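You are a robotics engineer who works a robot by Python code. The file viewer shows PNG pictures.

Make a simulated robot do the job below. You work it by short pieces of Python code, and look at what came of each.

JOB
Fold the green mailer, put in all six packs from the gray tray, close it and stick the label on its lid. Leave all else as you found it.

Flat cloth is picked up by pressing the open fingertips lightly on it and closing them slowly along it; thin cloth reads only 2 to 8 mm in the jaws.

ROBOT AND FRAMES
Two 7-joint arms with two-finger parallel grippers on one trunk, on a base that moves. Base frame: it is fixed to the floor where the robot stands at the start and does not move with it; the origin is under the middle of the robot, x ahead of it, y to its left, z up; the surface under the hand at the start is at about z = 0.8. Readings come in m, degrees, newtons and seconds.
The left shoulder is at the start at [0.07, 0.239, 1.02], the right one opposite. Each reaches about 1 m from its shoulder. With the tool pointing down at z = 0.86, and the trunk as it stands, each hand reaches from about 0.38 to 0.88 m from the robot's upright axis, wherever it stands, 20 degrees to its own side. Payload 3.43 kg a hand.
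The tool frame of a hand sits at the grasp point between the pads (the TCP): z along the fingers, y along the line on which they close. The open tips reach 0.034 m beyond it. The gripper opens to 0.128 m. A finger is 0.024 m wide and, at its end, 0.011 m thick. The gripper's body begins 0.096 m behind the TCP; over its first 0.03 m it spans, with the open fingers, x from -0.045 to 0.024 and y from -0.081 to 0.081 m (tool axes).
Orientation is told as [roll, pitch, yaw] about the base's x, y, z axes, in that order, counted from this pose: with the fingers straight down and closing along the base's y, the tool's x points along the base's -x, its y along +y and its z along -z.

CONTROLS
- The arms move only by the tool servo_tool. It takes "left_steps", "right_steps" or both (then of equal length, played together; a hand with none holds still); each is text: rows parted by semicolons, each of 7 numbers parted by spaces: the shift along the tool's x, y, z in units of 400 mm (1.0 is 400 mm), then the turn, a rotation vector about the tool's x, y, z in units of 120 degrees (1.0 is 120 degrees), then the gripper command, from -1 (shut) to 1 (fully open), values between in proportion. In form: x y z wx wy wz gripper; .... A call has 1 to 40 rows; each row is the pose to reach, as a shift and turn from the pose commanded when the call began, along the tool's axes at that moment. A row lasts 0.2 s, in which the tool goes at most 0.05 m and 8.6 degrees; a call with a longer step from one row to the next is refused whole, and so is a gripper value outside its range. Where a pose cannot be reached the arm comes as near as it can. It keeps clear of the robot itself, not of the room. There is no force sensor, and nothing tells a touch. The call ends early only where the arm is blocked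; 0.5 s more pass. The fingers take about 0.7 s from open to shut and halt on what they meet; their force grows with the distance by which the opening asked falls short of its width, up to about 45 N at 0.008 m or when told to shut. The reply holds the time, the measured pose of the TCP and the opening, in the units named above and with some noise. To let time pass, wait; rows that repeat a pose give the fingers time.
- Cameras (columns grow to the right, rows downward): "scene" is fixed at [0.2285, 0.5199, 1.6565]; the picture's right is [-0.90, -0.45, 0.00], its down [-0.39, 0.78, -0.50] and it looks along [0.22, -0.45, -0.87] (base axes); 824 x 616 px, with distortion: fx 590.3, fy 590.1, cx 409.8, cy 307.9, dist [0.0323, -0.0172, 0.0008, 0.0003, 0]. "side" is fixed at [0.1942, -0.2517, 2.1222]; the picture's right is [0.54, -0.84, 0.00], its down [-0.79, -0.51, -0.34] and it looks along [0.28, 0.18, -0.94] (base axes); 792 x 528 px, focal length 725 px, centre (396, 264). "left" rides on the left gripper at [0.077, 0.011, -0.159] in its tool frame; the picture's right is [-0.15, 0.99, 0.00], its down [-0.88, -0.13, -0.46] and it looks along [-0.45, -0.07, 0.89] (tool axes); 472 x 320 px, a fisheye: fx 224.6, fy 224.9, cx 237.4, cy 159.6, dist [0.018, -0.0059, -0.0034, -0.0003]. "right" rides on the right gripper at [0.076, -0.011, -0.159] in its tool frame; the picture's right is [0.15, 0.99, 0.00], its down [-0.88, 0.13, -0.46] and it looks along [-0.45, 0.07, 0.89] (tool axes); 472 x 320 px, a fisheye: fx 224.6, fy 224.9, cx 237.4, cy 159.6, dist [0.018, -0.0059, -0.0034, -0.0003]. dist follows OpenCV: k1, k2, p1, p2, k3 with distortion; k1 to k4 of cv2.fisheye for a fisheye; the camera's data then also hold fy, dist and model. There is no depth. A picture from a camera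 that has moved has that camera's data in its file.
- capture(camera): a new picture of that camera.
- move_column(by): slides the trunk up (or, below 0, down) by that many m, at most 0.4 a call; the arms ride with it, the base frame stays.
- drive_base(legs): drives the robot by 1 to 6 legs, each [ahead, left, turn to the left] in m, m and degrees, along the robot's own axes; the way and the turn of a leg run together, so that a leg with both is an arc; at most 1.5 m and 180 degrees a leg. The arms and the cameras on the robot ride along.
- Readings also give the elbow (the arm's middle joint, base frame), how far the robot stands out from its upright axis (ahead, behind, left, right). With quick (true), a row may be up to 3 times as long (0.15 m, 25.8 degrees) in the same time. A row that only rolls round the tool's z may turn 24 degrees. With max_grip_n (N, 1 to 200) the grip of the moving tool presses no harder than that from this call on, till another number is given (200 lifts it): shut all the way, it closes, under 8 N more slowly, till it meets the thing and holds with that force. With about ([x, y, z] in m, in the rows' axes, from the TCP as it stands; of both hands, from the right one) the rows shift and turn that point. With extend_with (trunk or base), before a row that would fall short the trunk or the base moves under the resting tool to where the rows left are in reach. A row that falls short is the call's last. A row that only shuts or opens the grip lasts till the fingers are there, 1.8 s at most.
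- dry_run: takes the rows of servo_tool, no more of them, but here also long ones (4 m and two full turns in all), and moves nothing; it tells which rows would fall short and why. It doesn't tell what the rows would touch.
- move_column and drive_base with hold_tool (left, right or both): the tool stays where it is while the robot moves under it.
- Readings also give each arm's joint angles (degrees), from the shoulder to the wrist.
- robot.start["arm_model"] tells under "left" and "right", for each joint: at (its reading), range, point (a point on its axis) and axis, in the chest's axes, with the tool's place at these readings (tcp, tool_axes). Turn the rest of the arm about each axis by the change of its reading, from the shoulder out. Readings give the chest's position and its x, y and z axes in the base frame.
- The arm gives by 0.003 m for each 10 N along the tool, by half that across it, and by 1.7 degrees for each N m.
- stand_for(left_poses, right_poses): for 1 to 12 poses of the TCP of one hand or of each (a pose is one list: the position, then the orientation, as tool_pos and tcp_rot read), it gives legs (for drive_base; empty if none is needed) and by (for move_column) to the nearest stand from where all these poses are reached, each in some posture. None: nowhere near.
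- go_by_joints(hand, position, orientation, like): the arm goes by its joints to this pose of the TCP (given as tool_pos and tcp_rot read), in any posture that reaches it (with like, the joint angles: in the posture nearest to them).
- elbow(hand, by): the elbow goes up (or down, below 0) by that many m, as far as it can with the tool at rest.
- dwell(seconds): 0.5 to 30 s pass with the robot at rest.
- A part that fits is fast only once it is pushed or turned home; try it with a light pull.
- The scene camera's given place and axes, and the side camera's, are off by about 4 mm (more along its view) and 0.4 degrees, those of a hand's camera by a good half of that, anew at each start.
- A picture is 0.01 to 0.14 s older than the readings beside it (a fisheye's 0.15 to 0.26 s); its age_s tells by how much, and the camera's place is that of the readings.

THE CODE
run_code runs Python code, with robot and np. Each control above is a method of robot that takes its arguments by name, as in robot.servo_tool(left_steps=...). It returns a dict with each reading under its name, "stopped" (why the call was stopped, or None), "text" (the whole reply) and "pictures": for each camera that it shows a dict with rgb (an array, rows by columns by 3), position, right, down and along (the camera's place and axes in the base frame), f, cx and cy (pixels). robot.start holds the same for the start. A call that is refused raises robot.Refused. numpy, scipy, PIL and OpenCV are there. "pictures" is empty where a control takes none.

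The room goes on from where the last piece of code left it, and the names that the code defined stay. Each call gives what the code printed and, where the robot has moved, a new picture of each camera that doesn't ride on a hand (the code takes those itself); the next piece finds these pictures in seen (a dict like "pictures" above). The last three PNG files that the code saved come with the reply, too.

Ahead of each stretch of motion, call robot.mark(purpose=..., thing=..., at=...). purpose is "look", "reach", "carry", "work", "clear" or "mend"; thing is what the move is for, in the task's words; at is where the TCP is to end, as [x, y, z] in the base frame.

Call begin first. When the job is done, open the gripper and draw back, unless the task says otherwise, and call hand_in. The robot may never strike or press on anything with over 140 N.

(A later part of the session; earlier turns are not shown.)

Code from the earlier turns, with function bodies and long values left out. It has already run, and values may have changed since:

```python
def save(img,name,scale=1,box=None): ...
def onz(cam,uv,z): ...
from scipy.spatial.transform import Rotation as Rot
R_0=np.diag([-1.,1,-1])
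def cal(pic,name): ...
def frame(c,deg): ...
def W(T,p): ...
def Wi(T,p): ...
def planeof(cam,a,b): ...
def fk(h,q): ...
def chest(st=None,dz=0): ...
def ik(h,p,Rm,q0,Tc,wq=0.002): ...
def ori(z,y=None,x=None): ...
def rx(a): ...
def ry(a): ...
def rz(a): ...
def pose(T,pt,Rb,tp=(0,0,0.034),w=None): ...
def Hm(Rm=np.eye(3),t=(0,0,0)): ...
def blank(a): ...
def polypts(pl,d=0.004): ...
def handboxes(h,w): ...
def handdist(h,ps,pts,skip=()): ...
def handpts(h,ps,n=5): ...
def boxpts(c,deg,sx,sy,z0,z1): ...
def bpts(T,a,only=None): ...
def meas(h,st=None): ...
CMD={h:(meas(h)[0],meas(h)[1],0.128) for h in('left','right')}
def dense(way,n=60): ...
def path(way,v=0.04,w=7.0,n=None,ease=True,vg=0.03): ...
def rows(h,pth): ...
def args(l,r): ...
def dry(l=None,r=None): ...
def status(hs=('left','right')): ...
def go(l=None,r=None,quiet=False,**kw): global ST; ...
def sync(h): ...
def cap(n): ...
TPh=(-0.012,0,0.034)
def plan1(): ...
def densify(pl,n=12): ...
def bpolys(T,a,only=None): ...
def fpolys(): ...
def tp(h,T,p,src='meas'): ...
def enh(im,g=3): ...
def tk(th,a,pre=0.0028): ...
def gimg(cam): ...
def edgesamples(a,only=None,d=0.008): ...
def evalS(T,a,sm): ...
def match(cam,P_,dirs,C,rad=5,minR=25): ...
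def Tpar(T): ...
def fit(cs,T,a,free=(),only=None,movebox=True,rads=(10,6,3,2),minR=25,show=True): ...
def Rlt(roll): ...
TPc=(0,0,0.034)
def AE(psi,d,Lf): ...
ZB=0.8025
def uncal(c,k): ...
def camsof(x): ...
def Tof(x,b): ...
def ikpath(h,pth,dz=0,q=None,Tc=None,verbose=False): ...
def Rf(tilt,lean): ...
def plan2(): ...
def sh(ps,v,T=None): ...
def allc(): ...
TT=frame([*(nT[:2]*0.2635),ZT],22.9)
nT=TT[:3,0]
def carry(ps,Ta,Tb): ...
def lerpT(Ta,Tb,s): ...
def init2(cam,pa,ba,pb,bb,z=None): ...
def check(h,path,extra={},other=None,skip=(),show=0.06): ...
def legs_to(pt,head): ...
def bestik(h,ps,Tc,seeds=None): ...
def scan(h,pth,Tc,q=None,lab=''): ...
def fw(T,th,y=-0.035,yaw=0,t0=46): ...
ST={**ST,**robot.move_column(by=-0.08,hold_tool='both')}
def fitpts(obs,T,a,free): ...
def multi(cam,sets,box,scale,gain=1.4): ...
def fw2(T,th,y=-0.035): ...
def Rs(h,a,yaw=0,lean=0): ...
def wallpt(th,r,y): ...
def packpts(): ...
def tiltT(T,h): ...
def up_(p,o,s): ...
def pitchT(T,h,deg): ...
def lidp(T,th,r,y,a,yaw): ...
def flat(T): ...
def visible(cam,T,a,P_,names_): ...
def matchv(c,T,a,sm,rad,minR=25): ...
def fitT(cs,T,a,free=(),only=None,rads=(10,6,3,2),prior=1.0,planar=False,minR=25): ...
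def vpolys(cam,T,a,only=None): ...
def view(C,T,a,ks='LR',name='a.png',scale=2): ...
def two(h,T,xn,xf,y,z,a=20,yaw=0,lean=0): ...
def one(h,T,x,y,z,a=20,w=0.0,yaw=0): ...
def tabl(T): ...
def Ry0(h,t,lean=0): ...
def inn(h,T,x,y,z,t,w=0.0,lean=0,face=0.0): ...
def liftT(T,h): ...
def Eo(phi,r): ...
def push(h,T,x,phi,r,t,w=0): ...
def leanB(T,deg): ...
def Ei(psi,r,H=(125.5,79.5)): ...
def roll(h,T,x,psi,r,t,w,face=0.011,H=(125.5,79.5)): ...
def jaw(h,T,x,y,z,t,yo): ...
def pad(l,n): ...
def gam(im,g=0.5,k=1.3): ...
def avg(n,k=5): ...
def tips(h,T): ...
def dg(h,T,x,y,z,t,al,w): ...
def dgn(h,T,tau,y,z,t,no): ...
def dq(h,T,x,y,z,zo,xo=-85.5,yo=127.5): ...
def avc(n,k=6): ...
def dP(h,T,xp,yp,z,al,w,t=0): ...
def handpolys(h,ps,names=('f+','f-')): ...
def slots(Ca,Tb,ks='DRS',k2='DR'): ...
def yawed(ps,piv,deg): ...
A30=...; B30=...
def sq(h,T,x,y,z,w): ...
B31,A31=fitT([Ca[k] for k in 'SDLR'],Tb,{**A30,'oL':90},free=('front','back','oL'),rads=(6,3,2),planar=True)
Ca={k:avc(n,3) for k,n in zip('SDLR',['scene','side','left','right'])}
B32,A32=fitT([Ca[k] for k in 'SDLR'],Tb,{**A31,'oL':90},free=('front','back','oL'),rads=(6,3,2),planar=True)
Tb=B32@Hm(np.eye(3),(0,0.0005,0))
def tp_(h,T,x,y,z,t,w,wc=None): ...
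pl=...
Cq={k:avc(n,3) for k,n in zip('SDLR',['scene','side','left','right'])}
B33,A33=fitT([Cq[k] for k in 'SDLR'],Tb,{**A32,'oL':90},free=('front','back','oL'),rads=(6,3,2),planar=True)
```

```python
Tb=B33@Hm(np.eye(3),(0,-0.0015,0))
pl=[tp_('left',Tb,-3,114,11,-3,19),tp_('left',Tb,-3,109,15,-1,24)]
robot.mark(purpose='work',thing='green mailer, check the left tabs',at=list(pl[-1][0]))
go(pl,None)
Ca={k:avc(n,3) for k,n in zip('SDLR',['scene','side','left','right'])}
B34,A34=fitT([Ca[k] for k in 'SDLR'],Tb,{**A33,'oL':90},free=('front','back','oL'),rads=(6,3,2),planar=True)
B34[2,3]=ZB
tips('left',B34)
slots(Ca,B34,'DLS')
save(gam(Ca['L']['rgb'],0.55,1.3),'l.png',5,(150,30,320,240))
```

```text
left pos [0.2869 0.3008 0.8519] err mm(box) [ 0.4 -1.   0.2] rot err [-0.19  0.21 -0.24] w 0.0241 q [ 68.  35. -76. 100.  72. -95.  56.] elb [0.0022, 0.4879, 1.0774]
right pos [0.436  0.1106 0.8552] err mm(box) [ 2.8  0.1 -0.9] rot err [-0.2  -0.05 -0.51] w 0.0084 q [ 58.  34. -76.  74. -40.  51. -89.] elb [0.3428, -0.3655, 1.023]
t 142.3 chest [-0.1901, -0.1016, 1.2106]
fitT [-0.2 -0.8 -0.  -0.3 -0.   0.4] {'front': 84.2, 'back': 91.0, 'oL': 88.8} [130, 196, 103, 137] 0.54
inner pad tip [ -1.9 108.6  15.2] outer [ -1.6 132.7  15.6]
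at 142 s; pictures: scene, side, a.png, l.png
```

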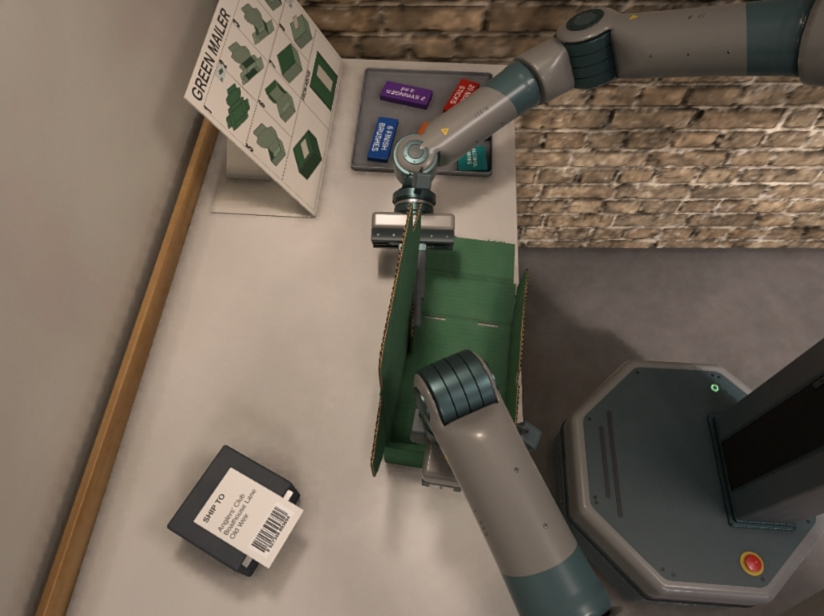

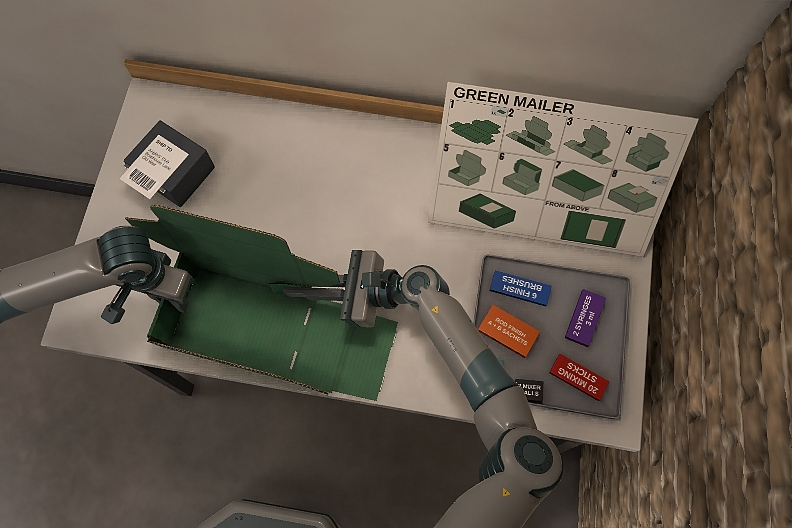

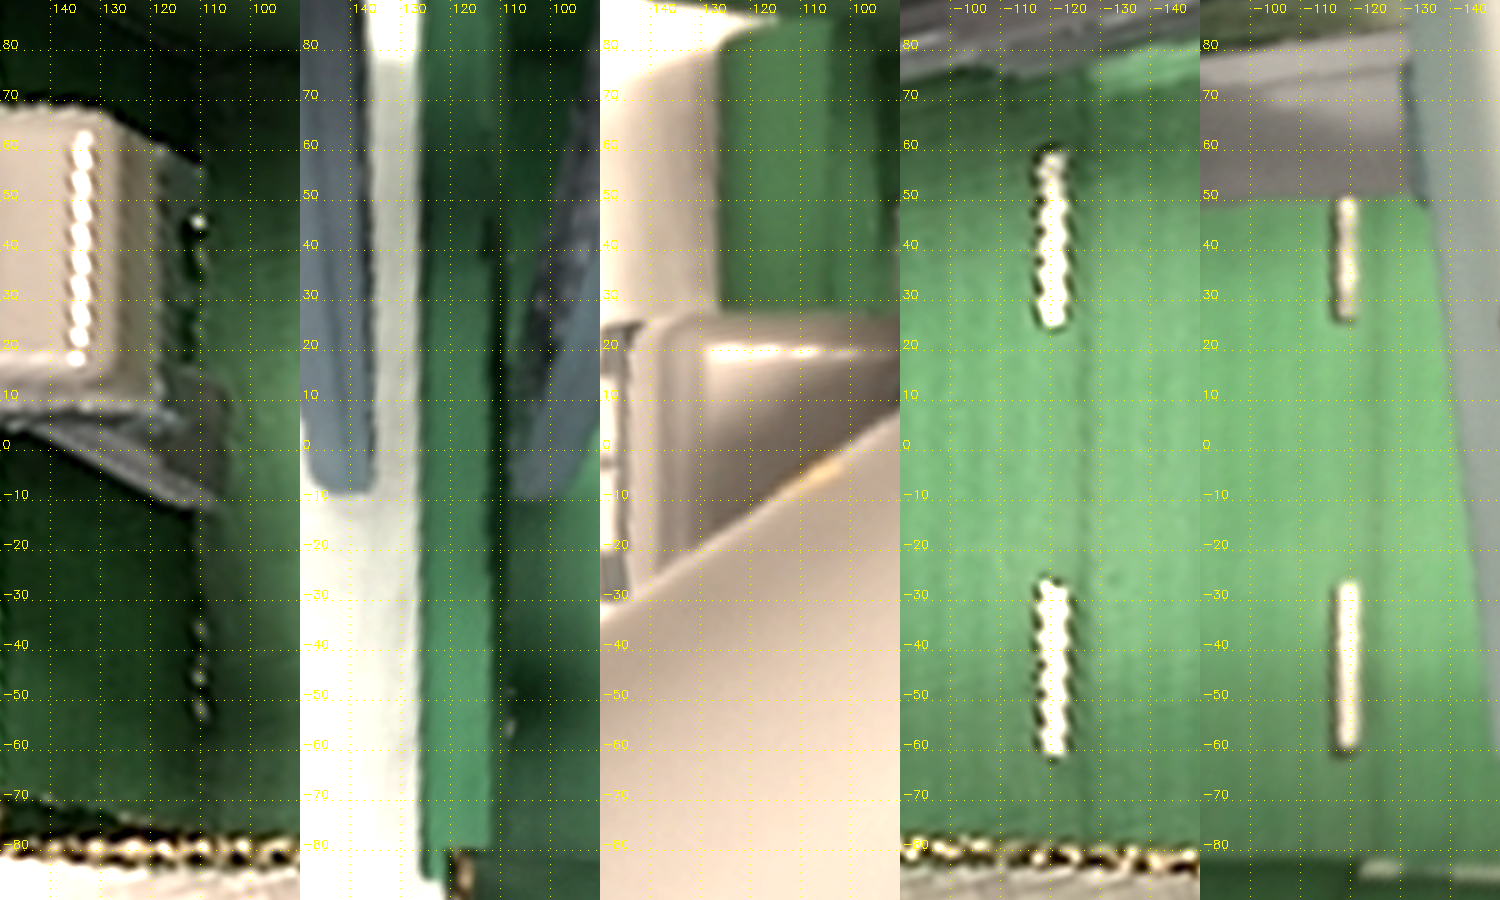

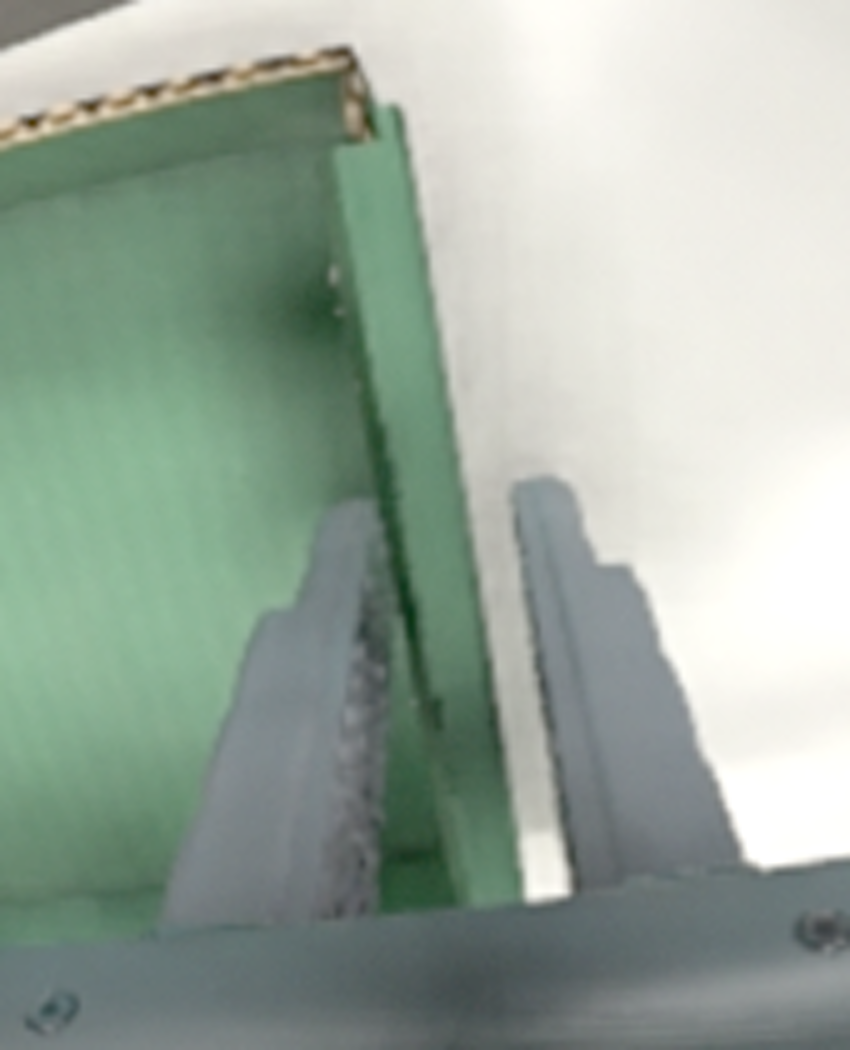

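```python
Tb=B34
pl=[sq('left',Tb,-2,121.5,15,16),sq('left',Tb,-2,122.3,15,8),sq('left',Tb,-2,122.3,14.5,0),sq('left',Tb,-2,122.3,14,0)]
rc=CMD['right'];print(tp('right',Tb,TPc))
r_open=(rc[0],rc[1],0.0)
wr=[rc,sh((rc[0],rc[1],0.022),(0,-0.008,0),Tb),one('right',Tb,78,-140,41,w=0.034),one('right',Tb,62,-203,39,w=0.036),one('right',Tb,-20,-228,33,w=0.04),two('right',Tb,-140,-96,-227,29),two('right',Tb,-172,-110,-211,27)]
pr=[rc]*5+path(wr,v=0.04,vg=0.025)
a_={**A34,'beR':92,'feR':-4}
check('right',pr[5:],bpts(Tb,a_,only=['lid','flR','front','feR','oR','iR','base']))
print(len(pr),robot.dry_run(**args(pl,pr))['text'])
```

```text
[ 78.8 -74.7  41. ]
right {'table': (0.0179, '', 10), 'tray': (0.0386, 'wrist', 7), 'base': (0.0305, 'f-', 1), 'lid': (0.0118, 'f+u', 0), 'feR': (0.011, 'f+', 10), 'flR': (0.0117, 'f-u', 0), 'oR': (0.0253, 'f+', 10), 'iR': (0.0188, 'f+', 8)}
16 every row is in reach
at 142 s; pictures: scene, side
```

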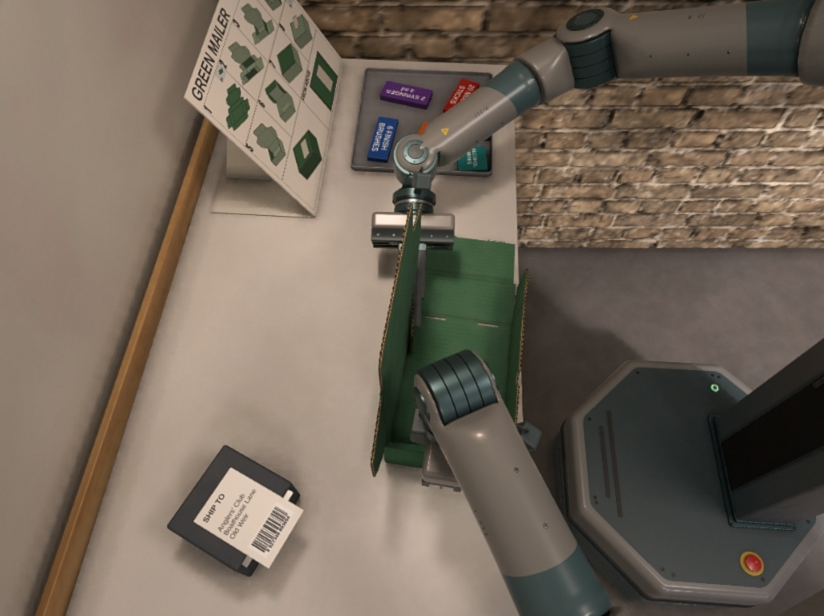

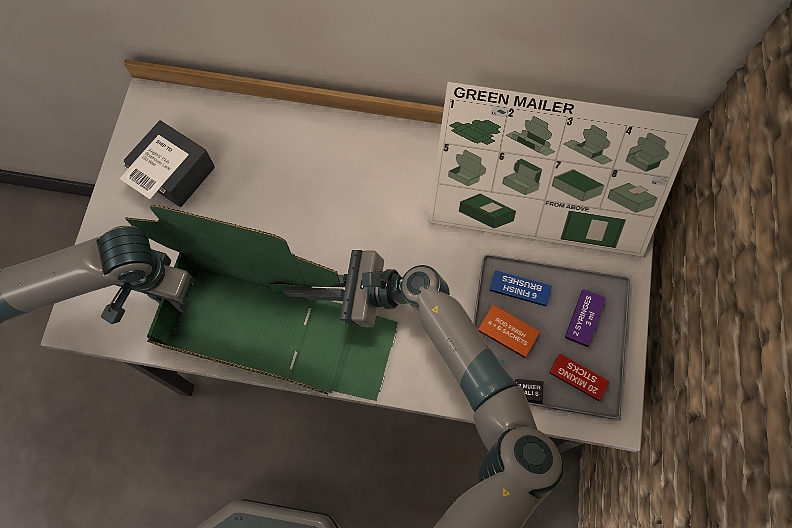

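```python
wr=[(rc[0],rc[1],0.02),one('right',Tb,78,-140,41,w=0.034),one('right',Tb,62,-203,39,w=0.036),one('right',Tb,-20,-228,33,w=0.04),two('right',Tb,-140,-96,-227,29),two('right',Tb,-172,-110,-211,27)]
pr=[rc]*4+[wr[0]]+path(wr,v=0.04,vg=0.025)
q=np.array(ST['right_joint angles'],float)
print(nT,0.868-np.array(ST['right_elbow'])@nT,Wi(TT,np.array(ST['right_elbow'])))
scan('right',pr[4:],chest(),q)
```

```text
[0.9212 0.3891 0.    ] 0.6944424467483161 [-0.0899 -0.4686  0.2227]
 r err 0.0 [ 81  55  81  28 104  58  87] q [ 15  60 -43 116 -60  41 -78] elb zmin 0.18 |y|max 0.62
at 142 s; pictures: none, as the robot has not moved
```

```python
for uv in [(540,248),(640,248),(760,249)]: print(np.round(Wi(TT,onz(Ca['S'],uv,0.0))*1000))
for uv in [(578,470),(570,520)]: print(np.round(Wi(TT,onz(Ca['D'],uv,0.0))*1000))
print(np.round(Wi(TT,np.array([-0.1939,-0.1069,0]))*1000), np.round(Wi(TT,np.array([-0.3158,0.518,1.0127]))*1000))
```

```text
[-212. -809. -800.]
[-549. -831. -800.]
[-948. -851. -800.]
[  29. -783. -800.]
[-107. -774. -800.]
[-484.  -22. -800.] [-353.  602.  212.]
at 142 s; pictures: none, as the robot has not moved
```

```python
robot.mark(purpose='reach',thing='green mailer, right front ear',at=list(pr[-1][0]))
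go(pl,pr)
Ca={k:avc(n,2) for k,n in zip('SDLR',['scene','side','left','right'])}
B35,A35=fitT([Ca[k] for k in 'SDLR'],Tb,{**A34,'oL':90,'beR':90},free=('front','back','beR','feR'),rads=(10,6,3,2),planar=True)
B35[2,3]=ZB
view(Ca,B35,A35,'LR','v.png')
print(np.round(Wi(TT,np.array(ST['right_elbow']))*1000))
```

```text
left pos [0.2851 0.3034 0.852 ] err mm(box) [-0.5  0.9  1.5] rot err [ 0.    0.1  -0.02] w 0.0084 q [ 67.  36. -75. 100.  72. -94.  56.] elb [-0.0007, 0.4844, 1.079]
right pos [ 0.266  -0.0845  0.8406] err mm(box) [ 2.3  2.4 -0.5] rot err [-0.2   0.01 -0.12] w 0.0619 q [ 38.  66. -75. 116. -40.  29. -95.] elb [0.2302, -0.5913, 1.0558]
t 147.3 chest [-0.1913, -0.1017, 1.2093]
fitT [-2.6  1.9  3.   0.  -0.3  0.3] {'front': 86.9, 'back': 90.3, 'beR': 107.8, 'feR': -7.8} [161, 217, 96, 205] 0.45
[-282. -633.  256.]
at 147 s; pictures: scene, side, v.png
```

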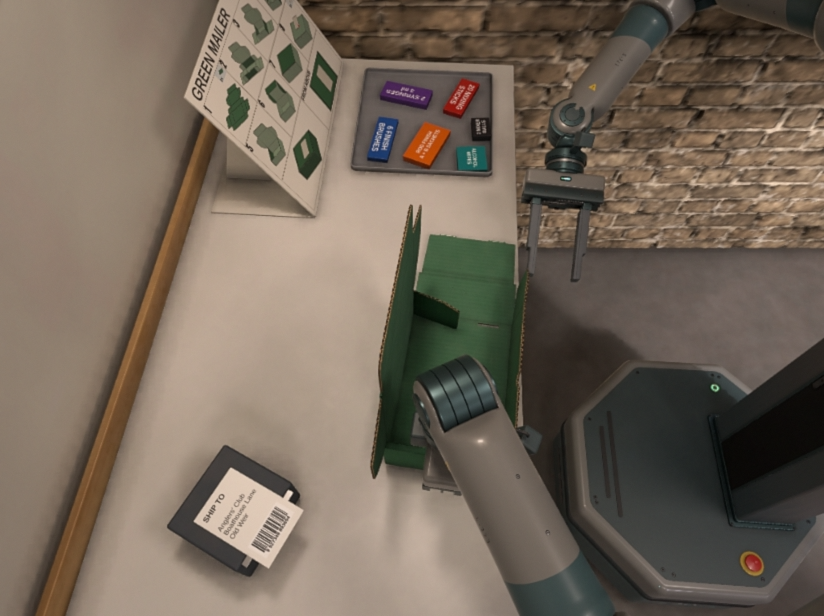

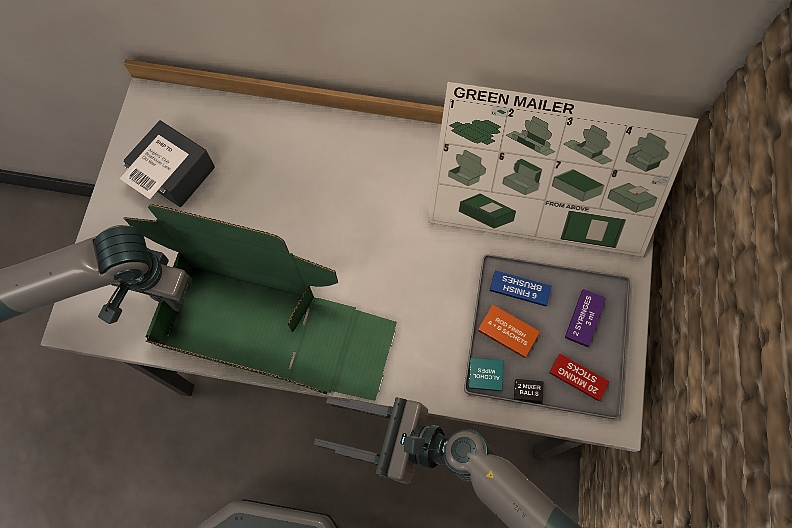

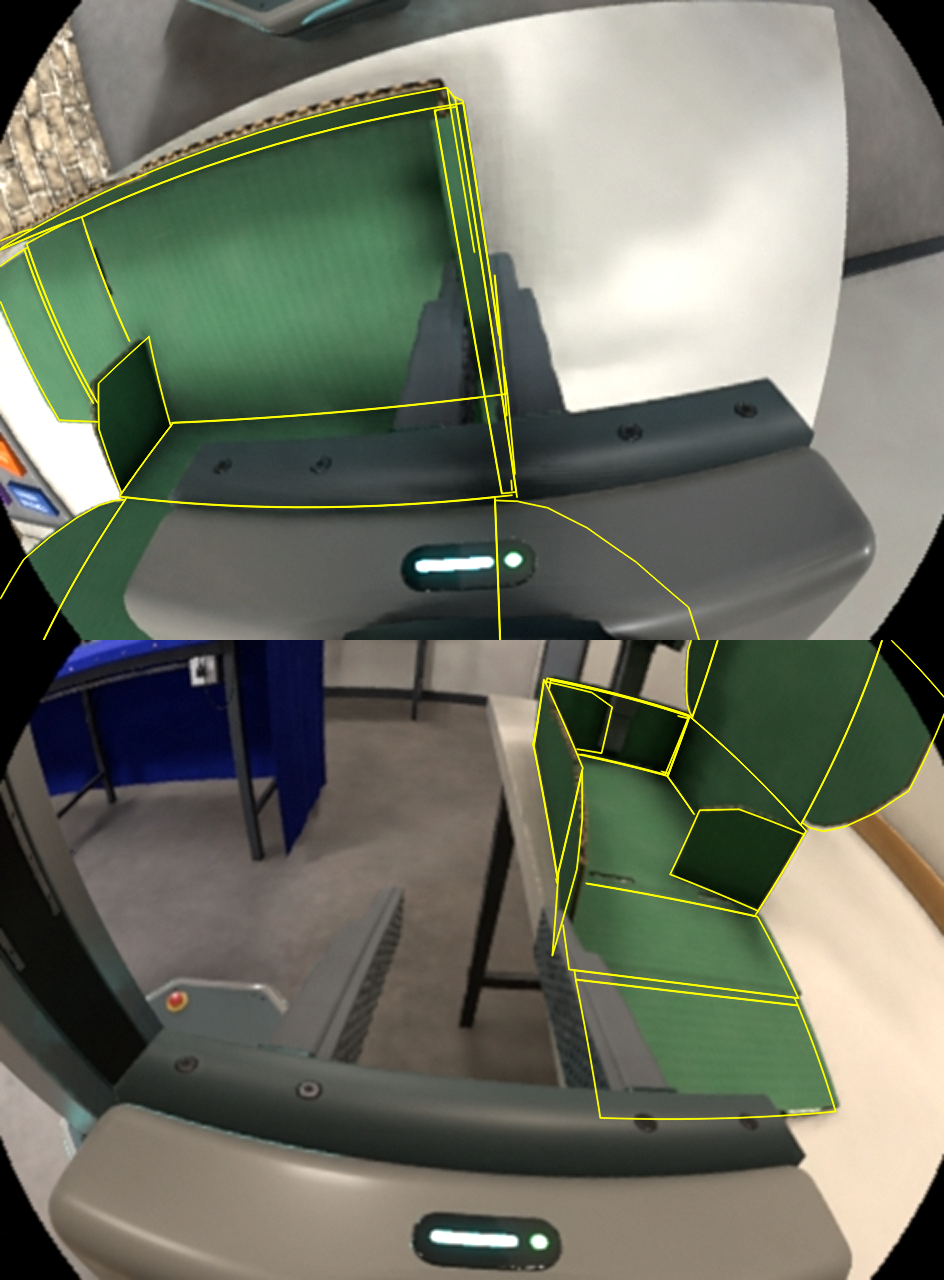

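```python
B36,A36=fitT([Ca[k] for k in 'SDLR'],B35,{**A35,'feR':0},free=('front','back','beR','feR','oR'),rads=(6,3,2))
print(np.round(Wi(B35,W(B36,np.array([[0,.125,0],[0,-.125,0],[0,-.288,0],[.08,-.125,0],[-.08,-.125,0]])))*1000,1))
save(multi(Ca['R'],[vpolys(Ca['R'],B36,A36)],(220,0,472,260),4,1.6),'a.png')
tips('right',B36);print(tp('right',B36,(0,ST['right_grip_width']/2+.011,.034)),tp('right',B36,(0,-ST['right_grip_width']/2-.011,.034)))
```

```text
fitT [ 0.1  0.3  2.2  0.7 -0.3 -0. ] {'front': 86.8, 'back': 90.3, 'beR': 101.2, 'feR': -3.4, 'oR': 1.9} [158, 227, 96, 202] 0.4
[[   0.1  125.3    3.6]
 [   0.1 -124.7    0.7]
 [   0.1 -287.7   -1.1]
 [  80.1 -124.7    1.2]
 [ -79.9 -124.7    0.3]]
inner pad tip [-106.2 -210.    27.2] outer [-168.1 -209.6   27.6]
[ -95.2 -210.1   27.2] [-179.1 -209.5   27.6]
at 147 s; pictures: a.png
```

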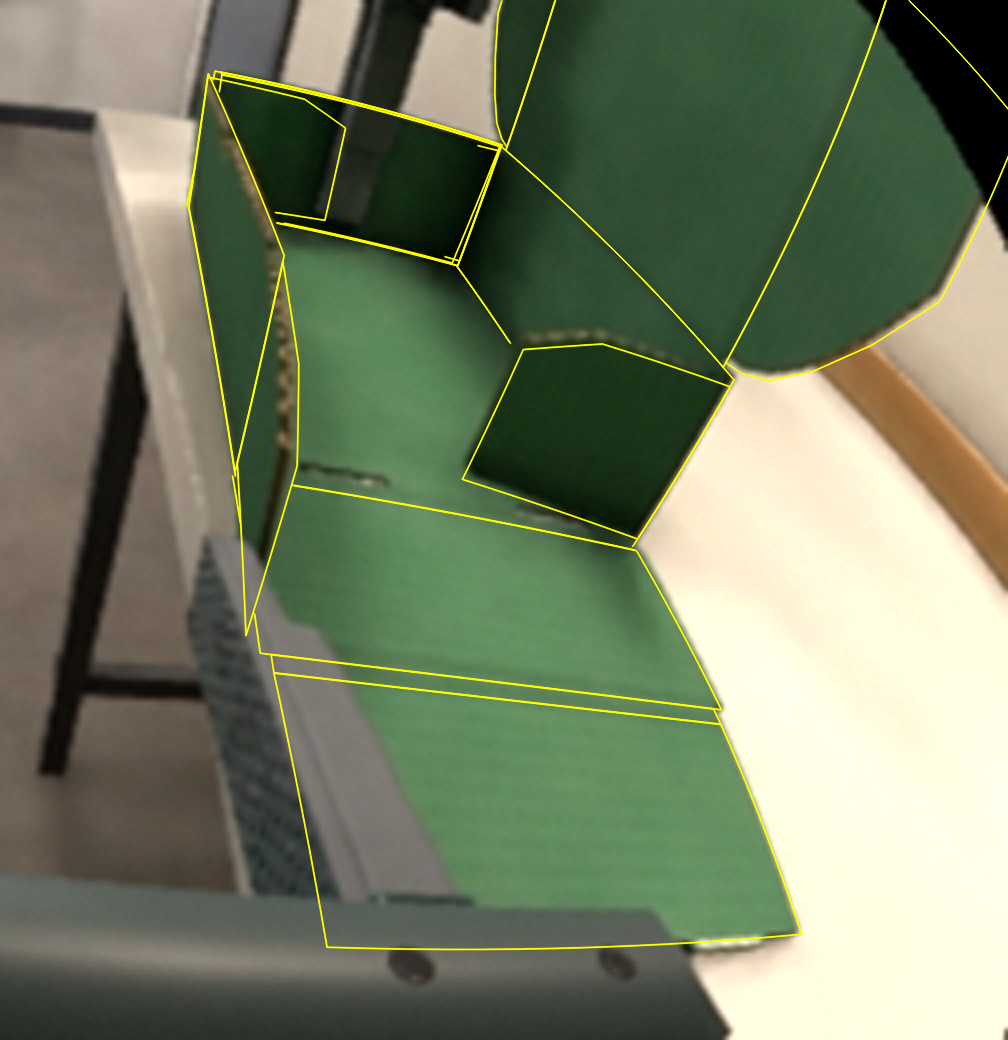

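```python
T=B35
wp=[(-176,-115,-194,27),(-158,-97,-187,27),(-140,-74,-185,28),(-134,-58,-166,33),(-134,-50,-138,40),(-134,-51,-114,41),(-128,-53,-98,41)]
pr=path([CMD['right']]+[two('right',T,*w) for w in wp],v=0.02,vg=0.02)
check('right',pr,bpts(T,A35,only=['lid','flR','front','beR','oR','iR','base']),other=[CMD['left']])
robot.mark(purpose='work',thing='green mailer, right front ear',at=list(pr[-1][0]))
go(None,pr)
Ca={k:avc(n,2) for k,n in zip('SDLR',['scene','side','left','right'])}
B37,A37=fitT([Ca[k] for k in 'SDLR'],T,{**A35,'feR':122,'beR':102},free=('front','back','beR','feR'),rads=(14,10,6,3,2),planar=True)
B37[2,3]=ZB
view(Ca,B37,A37,'LR','v.png')
```

```text
right {'table': (0.0179, '', 0), 'base': (0.0297, 'f+', 6), 'front': (0.0296, 'f+', 8), 'beR': (0.0491, 'f+', 7), 'oR': (0.016, 'f+', 2), 'iR': (0.0221, 'f+', 2)}
left pos [0.285  0.3033 0.8516] err mm(box) [-0.6  0.9  1.1] rot err [-0.1   0.1  -0.12] w 0.0084 q [ 67.  36. -75. 100.  72. -94.  56.] elb [-0.0007, 0.4844, 1.079]
right pos [0.2775 0.0365 0.8539] err mm(box) [ 1.4 -0.2 -1.2] rot err [-0.   -0.14 -0.5 ] w 0.075 q [ 53.  52. -87. 113. -52.  19. -76.] elb [0.3024, -0.4969, 1.0361]
t 149.7 chest [-0.1908, -0.1012, 1.2076]
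fitT [ 0.7  0.5  1.8 -0.  -0.  -0.7] {'front': 84.8, 'back': 90.9, 'beR': 103.9, 'feR': 134.4} [157, 224, 87, 171] 0.62
at 150 s; pictures: scene, side, v.png
```

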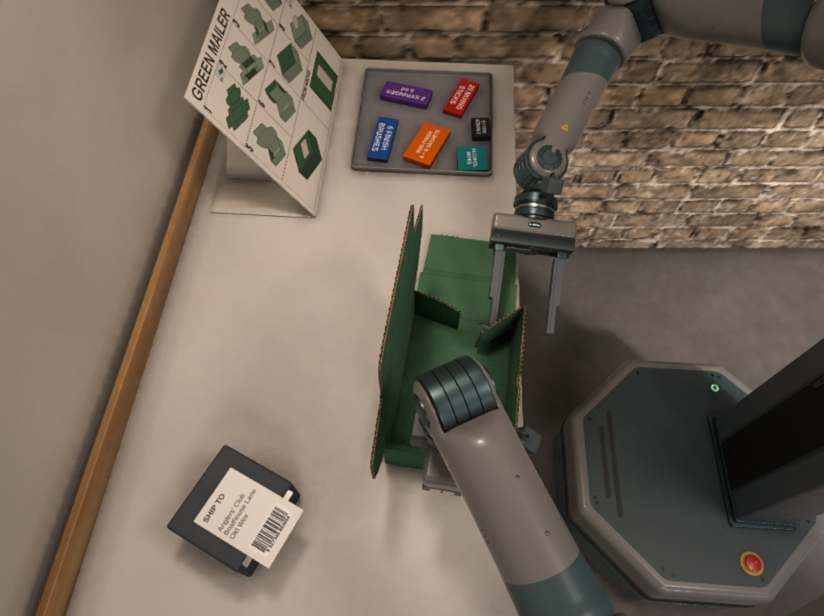

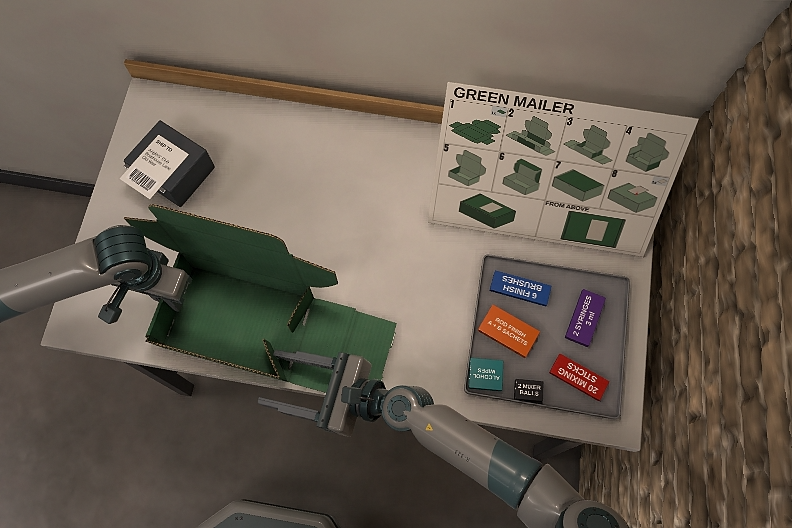

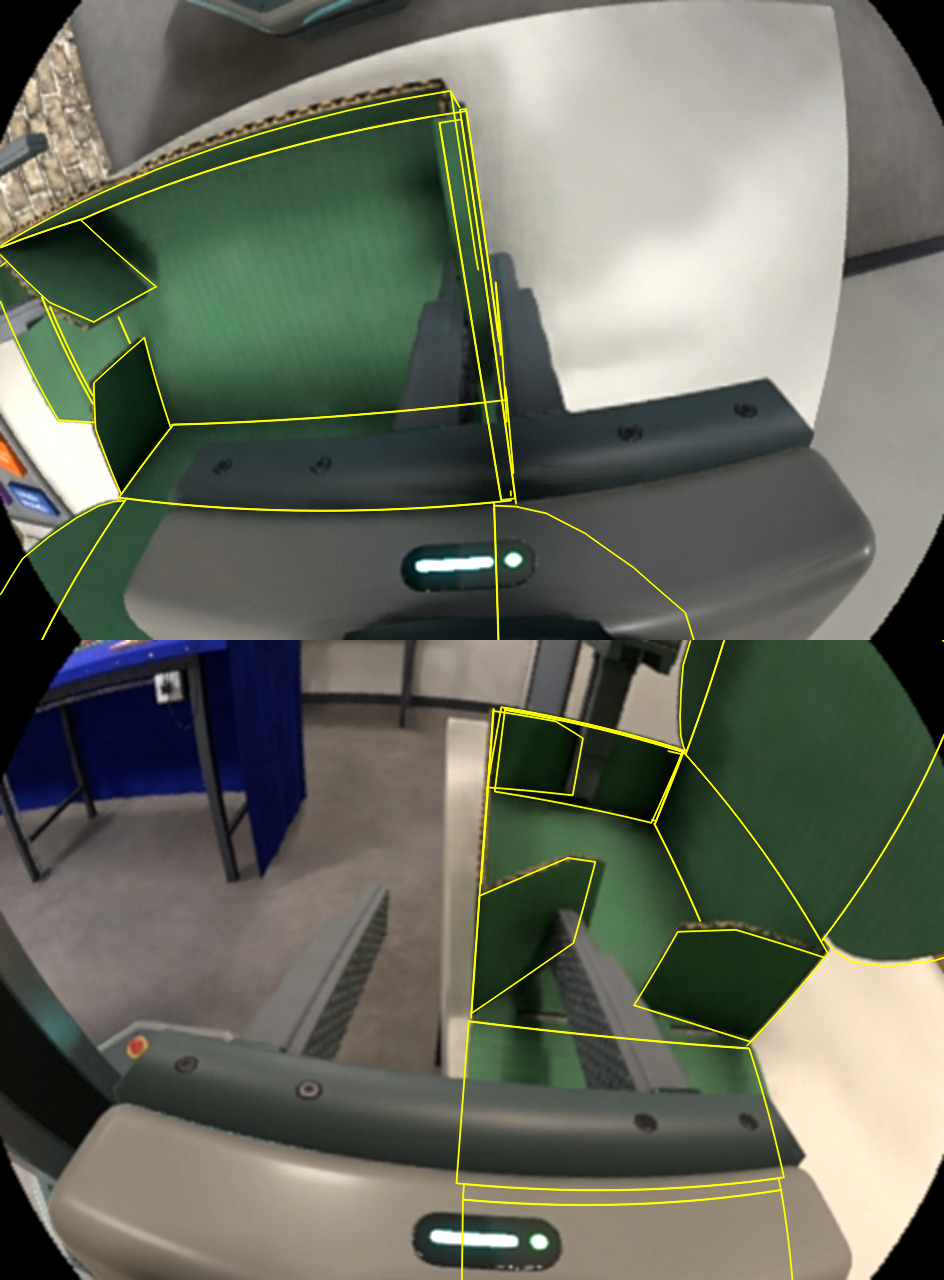

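```python
T=B37
def edgeR(h,T,x,y,z,a,yaw,roll=0,w=0.0):
    Rb=Rs(h,a,yaw)@Rot.from_rotvec([0,0,np.radians(roll)]).as_matrix()
    return pose(T,(x/1000,y/1000,z/1000),Rb,TPh,w)
e=edgeR('right',T,-48,120,92,25,40,5)
for sg in (1,-1): print(np.round(Wi(T,e[0]+e[1]@np.array([-.012,sg*.011,.034]))*1000,1))
p1=path([CMD['right'],two('right',T,-112,-58,-84,41),two('right',T,-98,-64,-76,41),two('right',T,-90,-70,-73,41)],v=0.014,vg=0.016)
w2=[p1[-1],two('right',T,-103,-60,-75,52,a=21),two('right',T,-102,-62,-66,102,a=23,yaw=6),edgeR('right',T,-66,30,112,25,24,2,0.012),edgeR('right',T,-50,106,100,25,38,5),e]
p2=path(w2,v=0.04,vg=0.02)
a_={**A37,'feR':90,'iL':90,'sL':90}
lp=[CMD['left']]
check('right',p2,bpts(T,a_,only=['lid','flR','front','beR','oL','sL','back']),other=lp)
scan('right',p1+p2,chest(),np.array(ST['right_joint angles'],float))
print(len(p1),len(p2),robot.dry_run(**args(None,p1+p2))['text'])
```

```text
[-39.9 112.6  91.1]
[-56.1 127.4  92.9]
right {'table': (0.0355, '', 0), 'front': (0.0076, 'f-u', 0), 'oL': (0.0131, 'f-', 9), 'sL': (0.0124, 'f+', 9), 'beR': (0.0533, 'f+u', 1), 'other': (0.0196, 'f+', 9)}
 r err 12.4 [ 86  22  78  16   1  45 110] q [  20   -1  -41  118 -163   68    9] elb zmin 0.01 |y|max 0.56
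5 10 every row is in reach
at 150 s; pictures: scene, side
```

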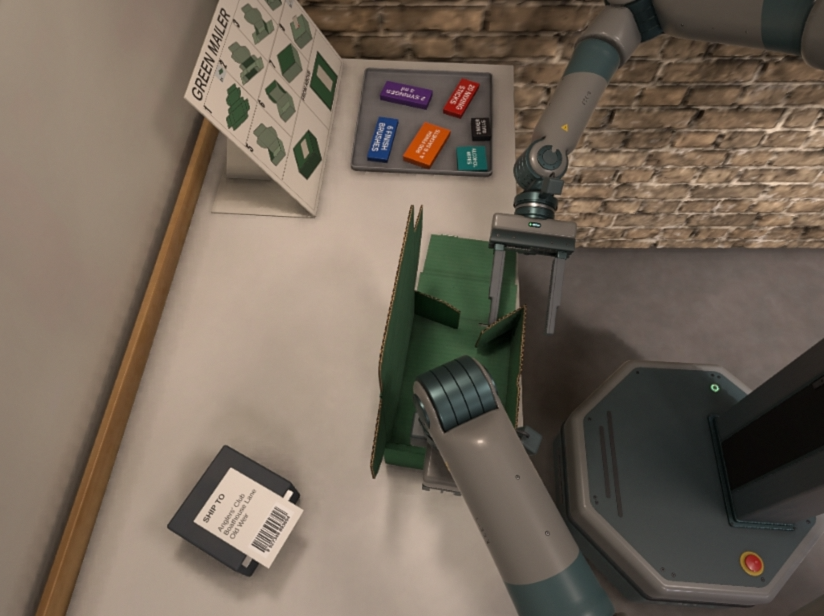

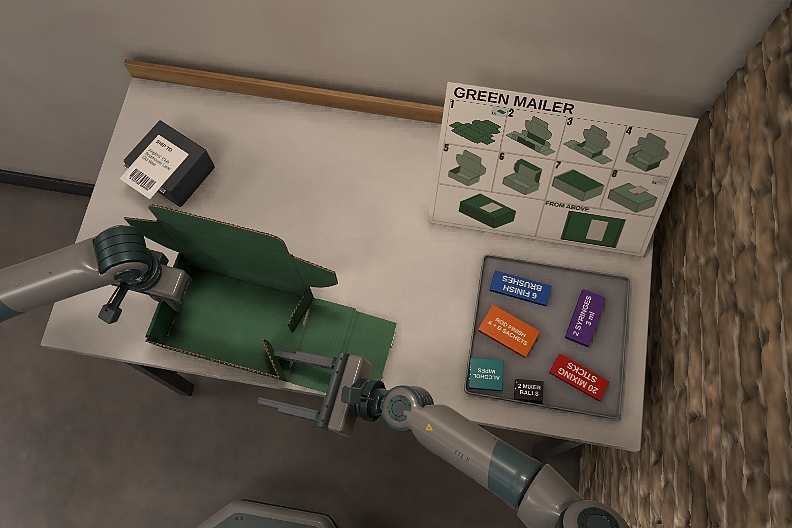

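```python
q0=np.array(ST['right_joint angles'],float)
for a,yaw in [(25,20),(35,20),(35,30),(45,30),(50,30),(45,20),(55,35)]:
    e=edgeR('right',T,-50,120,92,a,yaw,5)
    w2=[p1[-1],two('right',T,-103,-60,-75,52,a=21),two('right',T,-102,-62,-66,104,a=20+(a-20)*.35,yaw=yaw*.1),edgeR('right',T,-68,30,114,20+(a-20)*.8,yaw*.6,2,0.012),edgeR('right',T,-52,106,100,a,yaw,5),e]
    p2=path(w2,v=0.04,vg=0.02)
    ikpath('right',p1+p2);r=check('right',p2[-3:],{},other=lp,show=0.08)
```

```text
right dz 0 err 0.0 margins [ 73.  34.  18.  21. 108.  77.  97.] elbow zmin 1.034 last q [  94.   11. -128.  115.  -17.  -38.  -59.]
right {'other': (0.0205, 'f+u', 1)}
right dz 0 err 0.0 margins [ 62.  25.  10.  20. 108.  82.  97.] elbow zmin 1.034 last q [ 107.    2. -136.  114.   -8.  -33.  -50.]
right {'other': (0.016, 'f+u', 2)}
right dz 0 err 0.0 margins [ 63.  22.  10.  18. 108.  70.  97.] elbow zmin 1.034 last q [ 106.   -1. -134.  117.    3.  -45.  -53.]
right {'other': (0.0194, 'f+', 2)}
right dz 0 err 0.0 margins [99. 34. 49. 18. 21. 45. 97.] elbow zmin 1.031 last q [  65.   11.  -81.  113. -143.   70.   50.]
right {'other': (0.0067, 'cam', 2)}
right dz 0 err 0.0 margins [99. 32. 47. 18. 28. 44. 97.] elbow zmin 1.034 last q [  70.    9.  -84.  110. -136.   71.   51.]
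right {'other': (0.0001, 'body', 2)}
right dz 0 err 0.0 margins [ 53.  16.   5.  20. 108.  91.  97.] elbow zmin 1.034 last q [ 116.   -7. -142.  110.   -3.  -23.  -41.]
right {'other': (0.0, 'cam', 2)}
right dz 0 err 0.0 margins [96. 29. 47. 17. 32. 39. 97.] elbow zmin 1.034 last q [  73.    6.  -85.  107. -132.   75.   57.]
right {'other': (-0.0036, 'cam', 1)}
at 150 s; pictures: none, as the robot has not moved
```

```python
a,yaw=25,23
e=edgeR('right',T,-50,118,93,a,yaw,3)
w2=[p1[-1],two('right',T,-103,-60,-75,52,a=21),two('right',T,-102,-62,-66,104,a=22,yaw=2),edgeR('right',T,-68,30,114,24,14,2,0.012),edgeR('right',T,-52,104,101,a,yaw,3),e]
p2=path(w2,v=0.04,vg=0.02)
pr=p1+[p1[-1]]*2+p2
print(robot.dry_run(**args(None,pr))['text'])
robot.mark(purpose='work',thing='green mailer, right front ear',at=list(p1[-1][0]))
go(None,p1+[p1[-1]])
robot.mark(purpose='reach',thing='green mailer, top of the left wall',at=list(e[0]))
go(None,p2)
Ca={k:avc(n,3) for k,n in zip('SDLR',['scene','side','left','right'])}
B38,A38=fitT([Ca[k] for k in 'SDLR'],T,{**A37,'feR':86,'beR':102},free=('front','back','beR','feR'),rads=(14,10,6,3,2),planar=True)
B38[2,3]=ZB
view(Ca,B38,A38,'LR','v.png')
save(gam(Ca['R']['rgb'],0.55,1.3),'r.png',5,(140,60,380,240))
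```

```text
every row is in reach
left pos [0.2852 0.3038 0.8517] err mm(box) [-0.3  1.3  1.2] rot err [-0.19  0.3   0.18] w 0.0084 q [ 67.  36. -75. 100.  72. -94.  56.] elb [-0.0007, 0.4844, 1.079]
right pos [0.2797 0.0655 0.8541] err mm(box) [ 2.7  0.2 -1. ] rot err [-0.4  -0.06 -0.38] w 0.0197 q [ 56.  48. -90. 112. -54.  16. -72.] elb [0.3157, -0.4695, 1.0381]
t 151.0 chest [-0.1908, -0.101, 1.2076]
left pos [0.2848 0.3042 0.8517] err mm(box) [-0.5  1.8  1.2] rot err [-0.2   0.2   0.08] w 0.0084 q [ 67.  36. -75. 101.  72. -94.  56.] elb [-0.0041, 0.4893, 1.0759]
right pos [0.2377 0.2609 0.9192] err mm(box) [ 0.1  0.3 -1.5] rot err [-0.23 -0.11 -0.18] w 0.0001 q [  96.    9. -130.  117.  -16.  -44.  -58.] elb [0.371, -0.1646, 1.2345]
t 154.1 chest [-0.1912, -0.1001, 1.2095]
fitT [-0.9  0.1  0.  -0.  -0.   0.6] {'front': 85.3, 'back': 90.5, 'beR': 101.0, 'feR': 87.7} [149, 166, 58, 25] 0.48
at 154 s; pictures: scene, side, v.png, r.png
```

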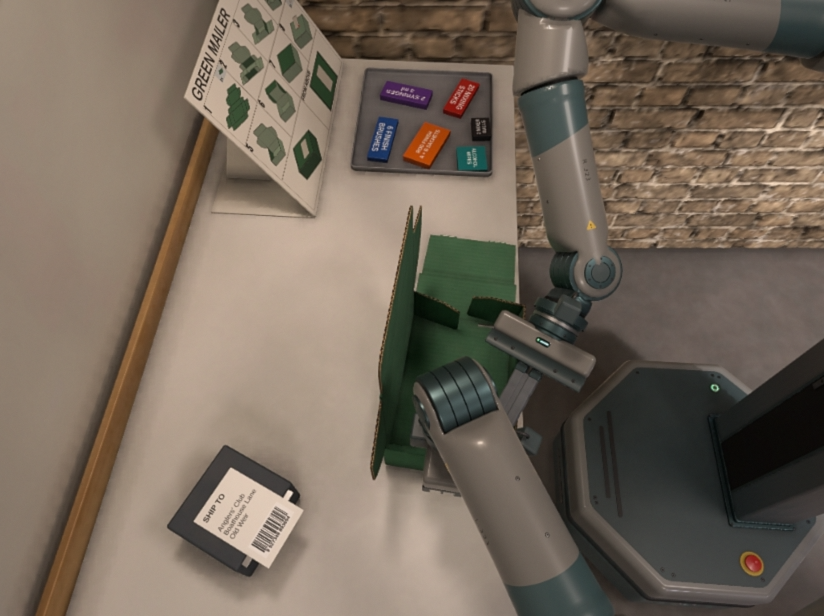

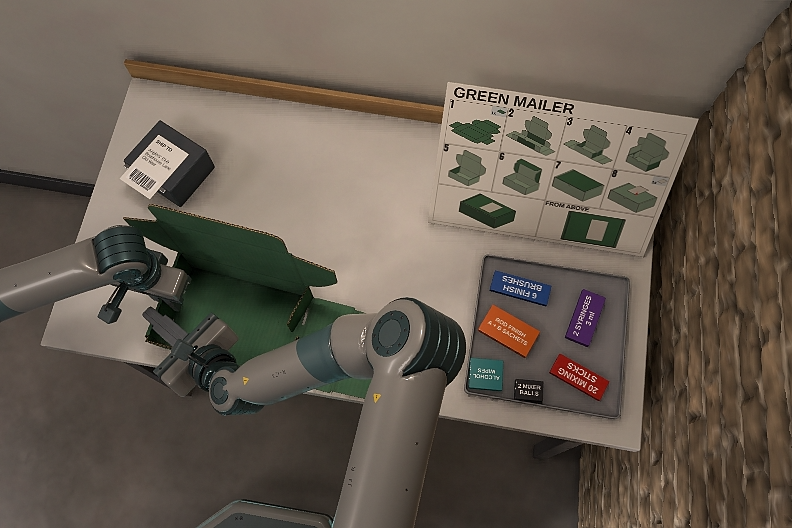

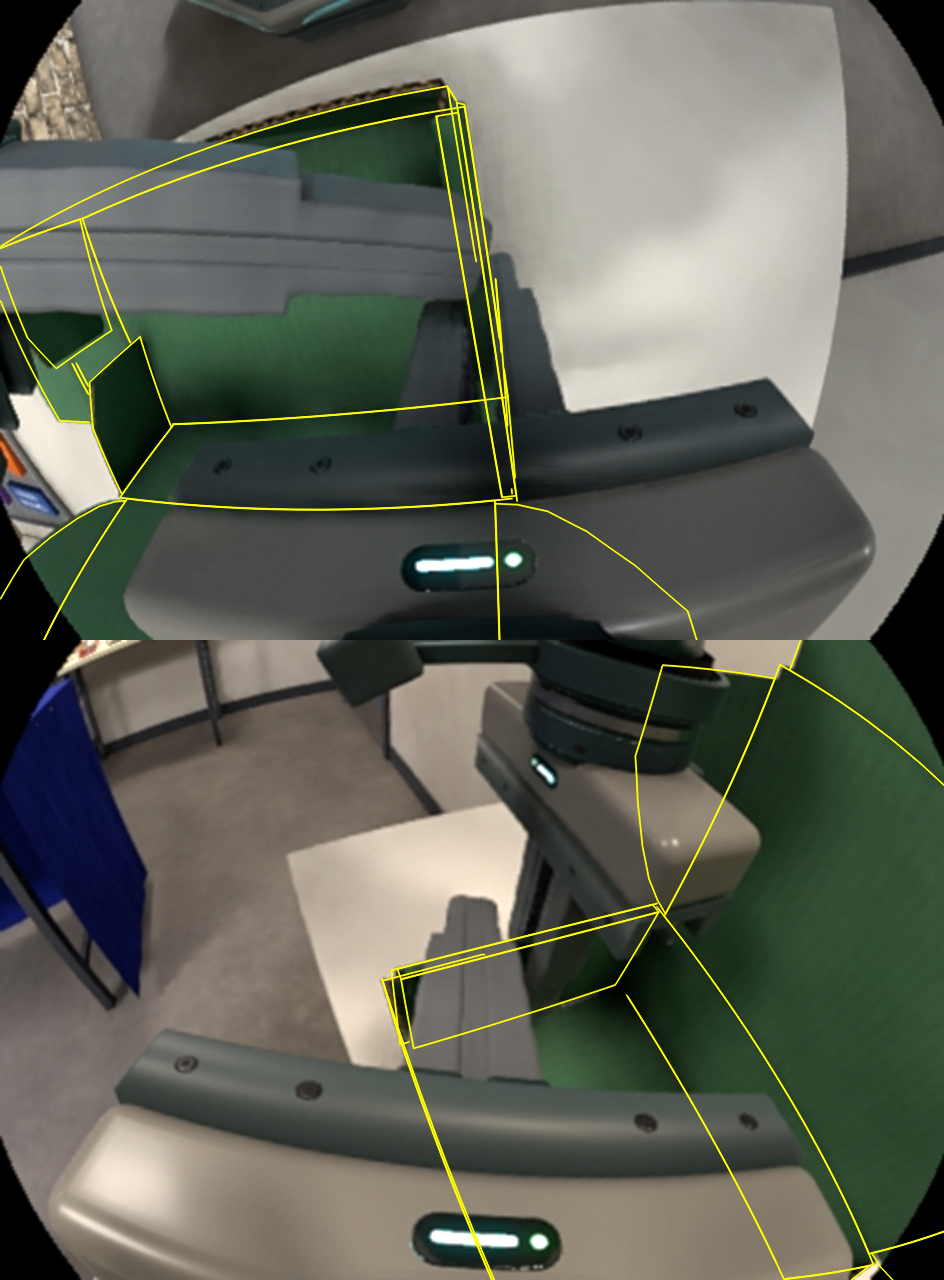

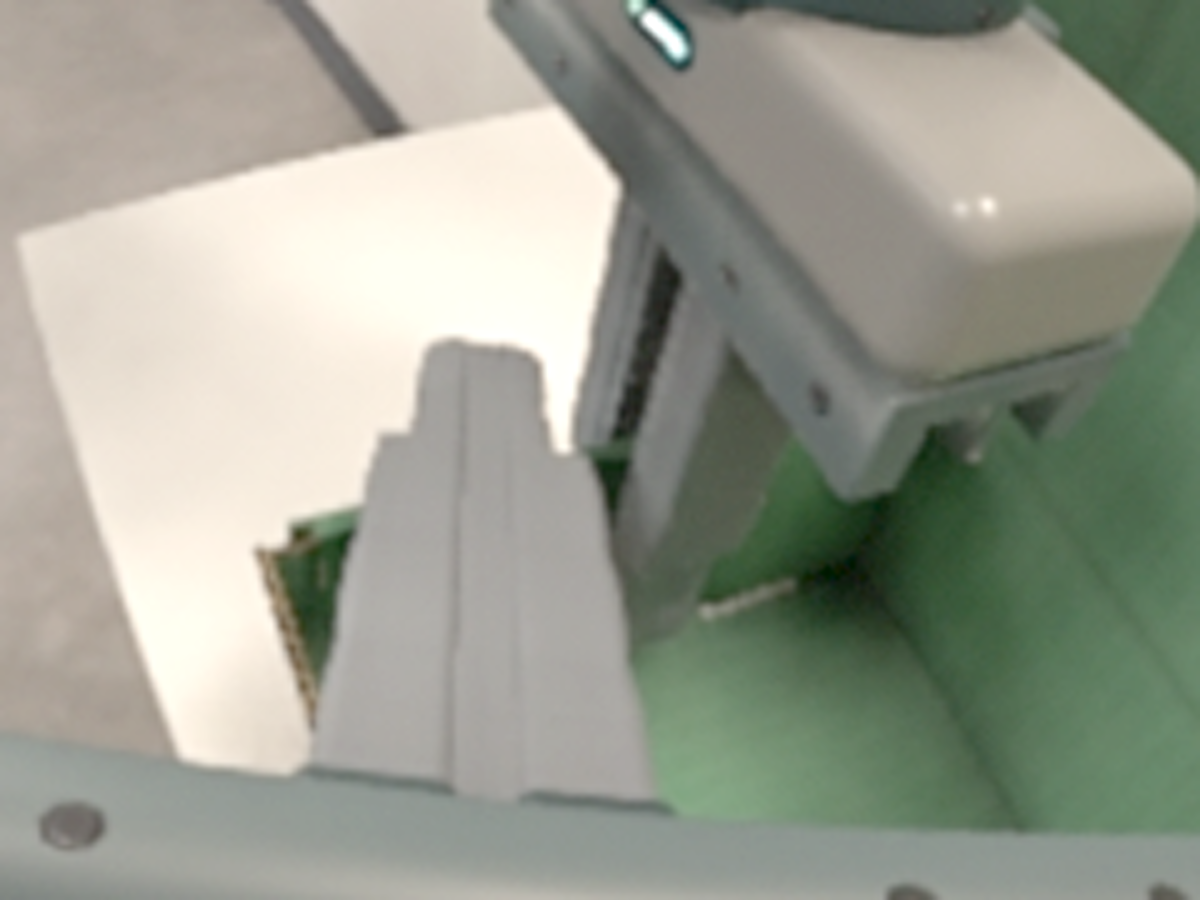

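```python
T=B38
yc=tp('left',T,(0,0,-0.02))[1];xl=tp('left',T,TPc)[0];print(yc,xl,tp('right',T,TPh))
Cpre=Ca
dyl=tp('left',T,TPc,'cmd')[1]-tp('left',T,TPc)[1]
l1=tp_('left',T,xl,yc-4.3+dyl,15,-3,12.3,14);l2=tp_('left',T,xl,yc-4.3+dyl,14,-3,12.3,10.5)
pl=[l1,l2]
pr=[edgeR('right',T,-50,yc-2.8,z,25,23,3) for z in (88,83,79,75,72.5)]
robot.mark(purpose='work',thing='green mailer, top of the left wall',at=list(pr[-1][0]))
go(pl,pr)
print(tp('right',T,TPh));tips('left',T)
Cq={k:avc(n,3) for k,n in zip('SDLR',['scene','side','left','right'])}
save(gam(Cq['R']['rgb'],0.55,1.3),'r.png',5,(140,60,380,240))
save(gam(Cq['L']['rgb'],0.55,1.3),'l.png',5,(150,30,320,240))
```

```text
121.7 0.5 [-47.7 118.6  91.4]
left pos [0.2841 0.307  0.8528] err mm(box) [0.4 4.4 2. ] rot err [-0.6   0.01  0.02] w 0.0111 q [ 68.  35. -76. 100.  71. -96.  57.] elb [0.0062, 0.4858, 1.0769]
right pos [0.2386 0.2614 0.9069] err mm(box) [3.  0.  6.7] rot err [ 0.7  -0.52 -0.19] w 0.0001 q [  93.    9. -130.  115.  -19.  -43.  -58.] elb [0.3707, -0.1669, 1.2133]
t 155.5 chest [-0.1914, -0.1008, 1.2092]
[-46.7 119.3  79.6]
inner pad tip [  0.8 120.4  16.1] outer [  0.8 131.4  16.6]
at 156 s; pictures: scene, side, r.png, l.png
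```

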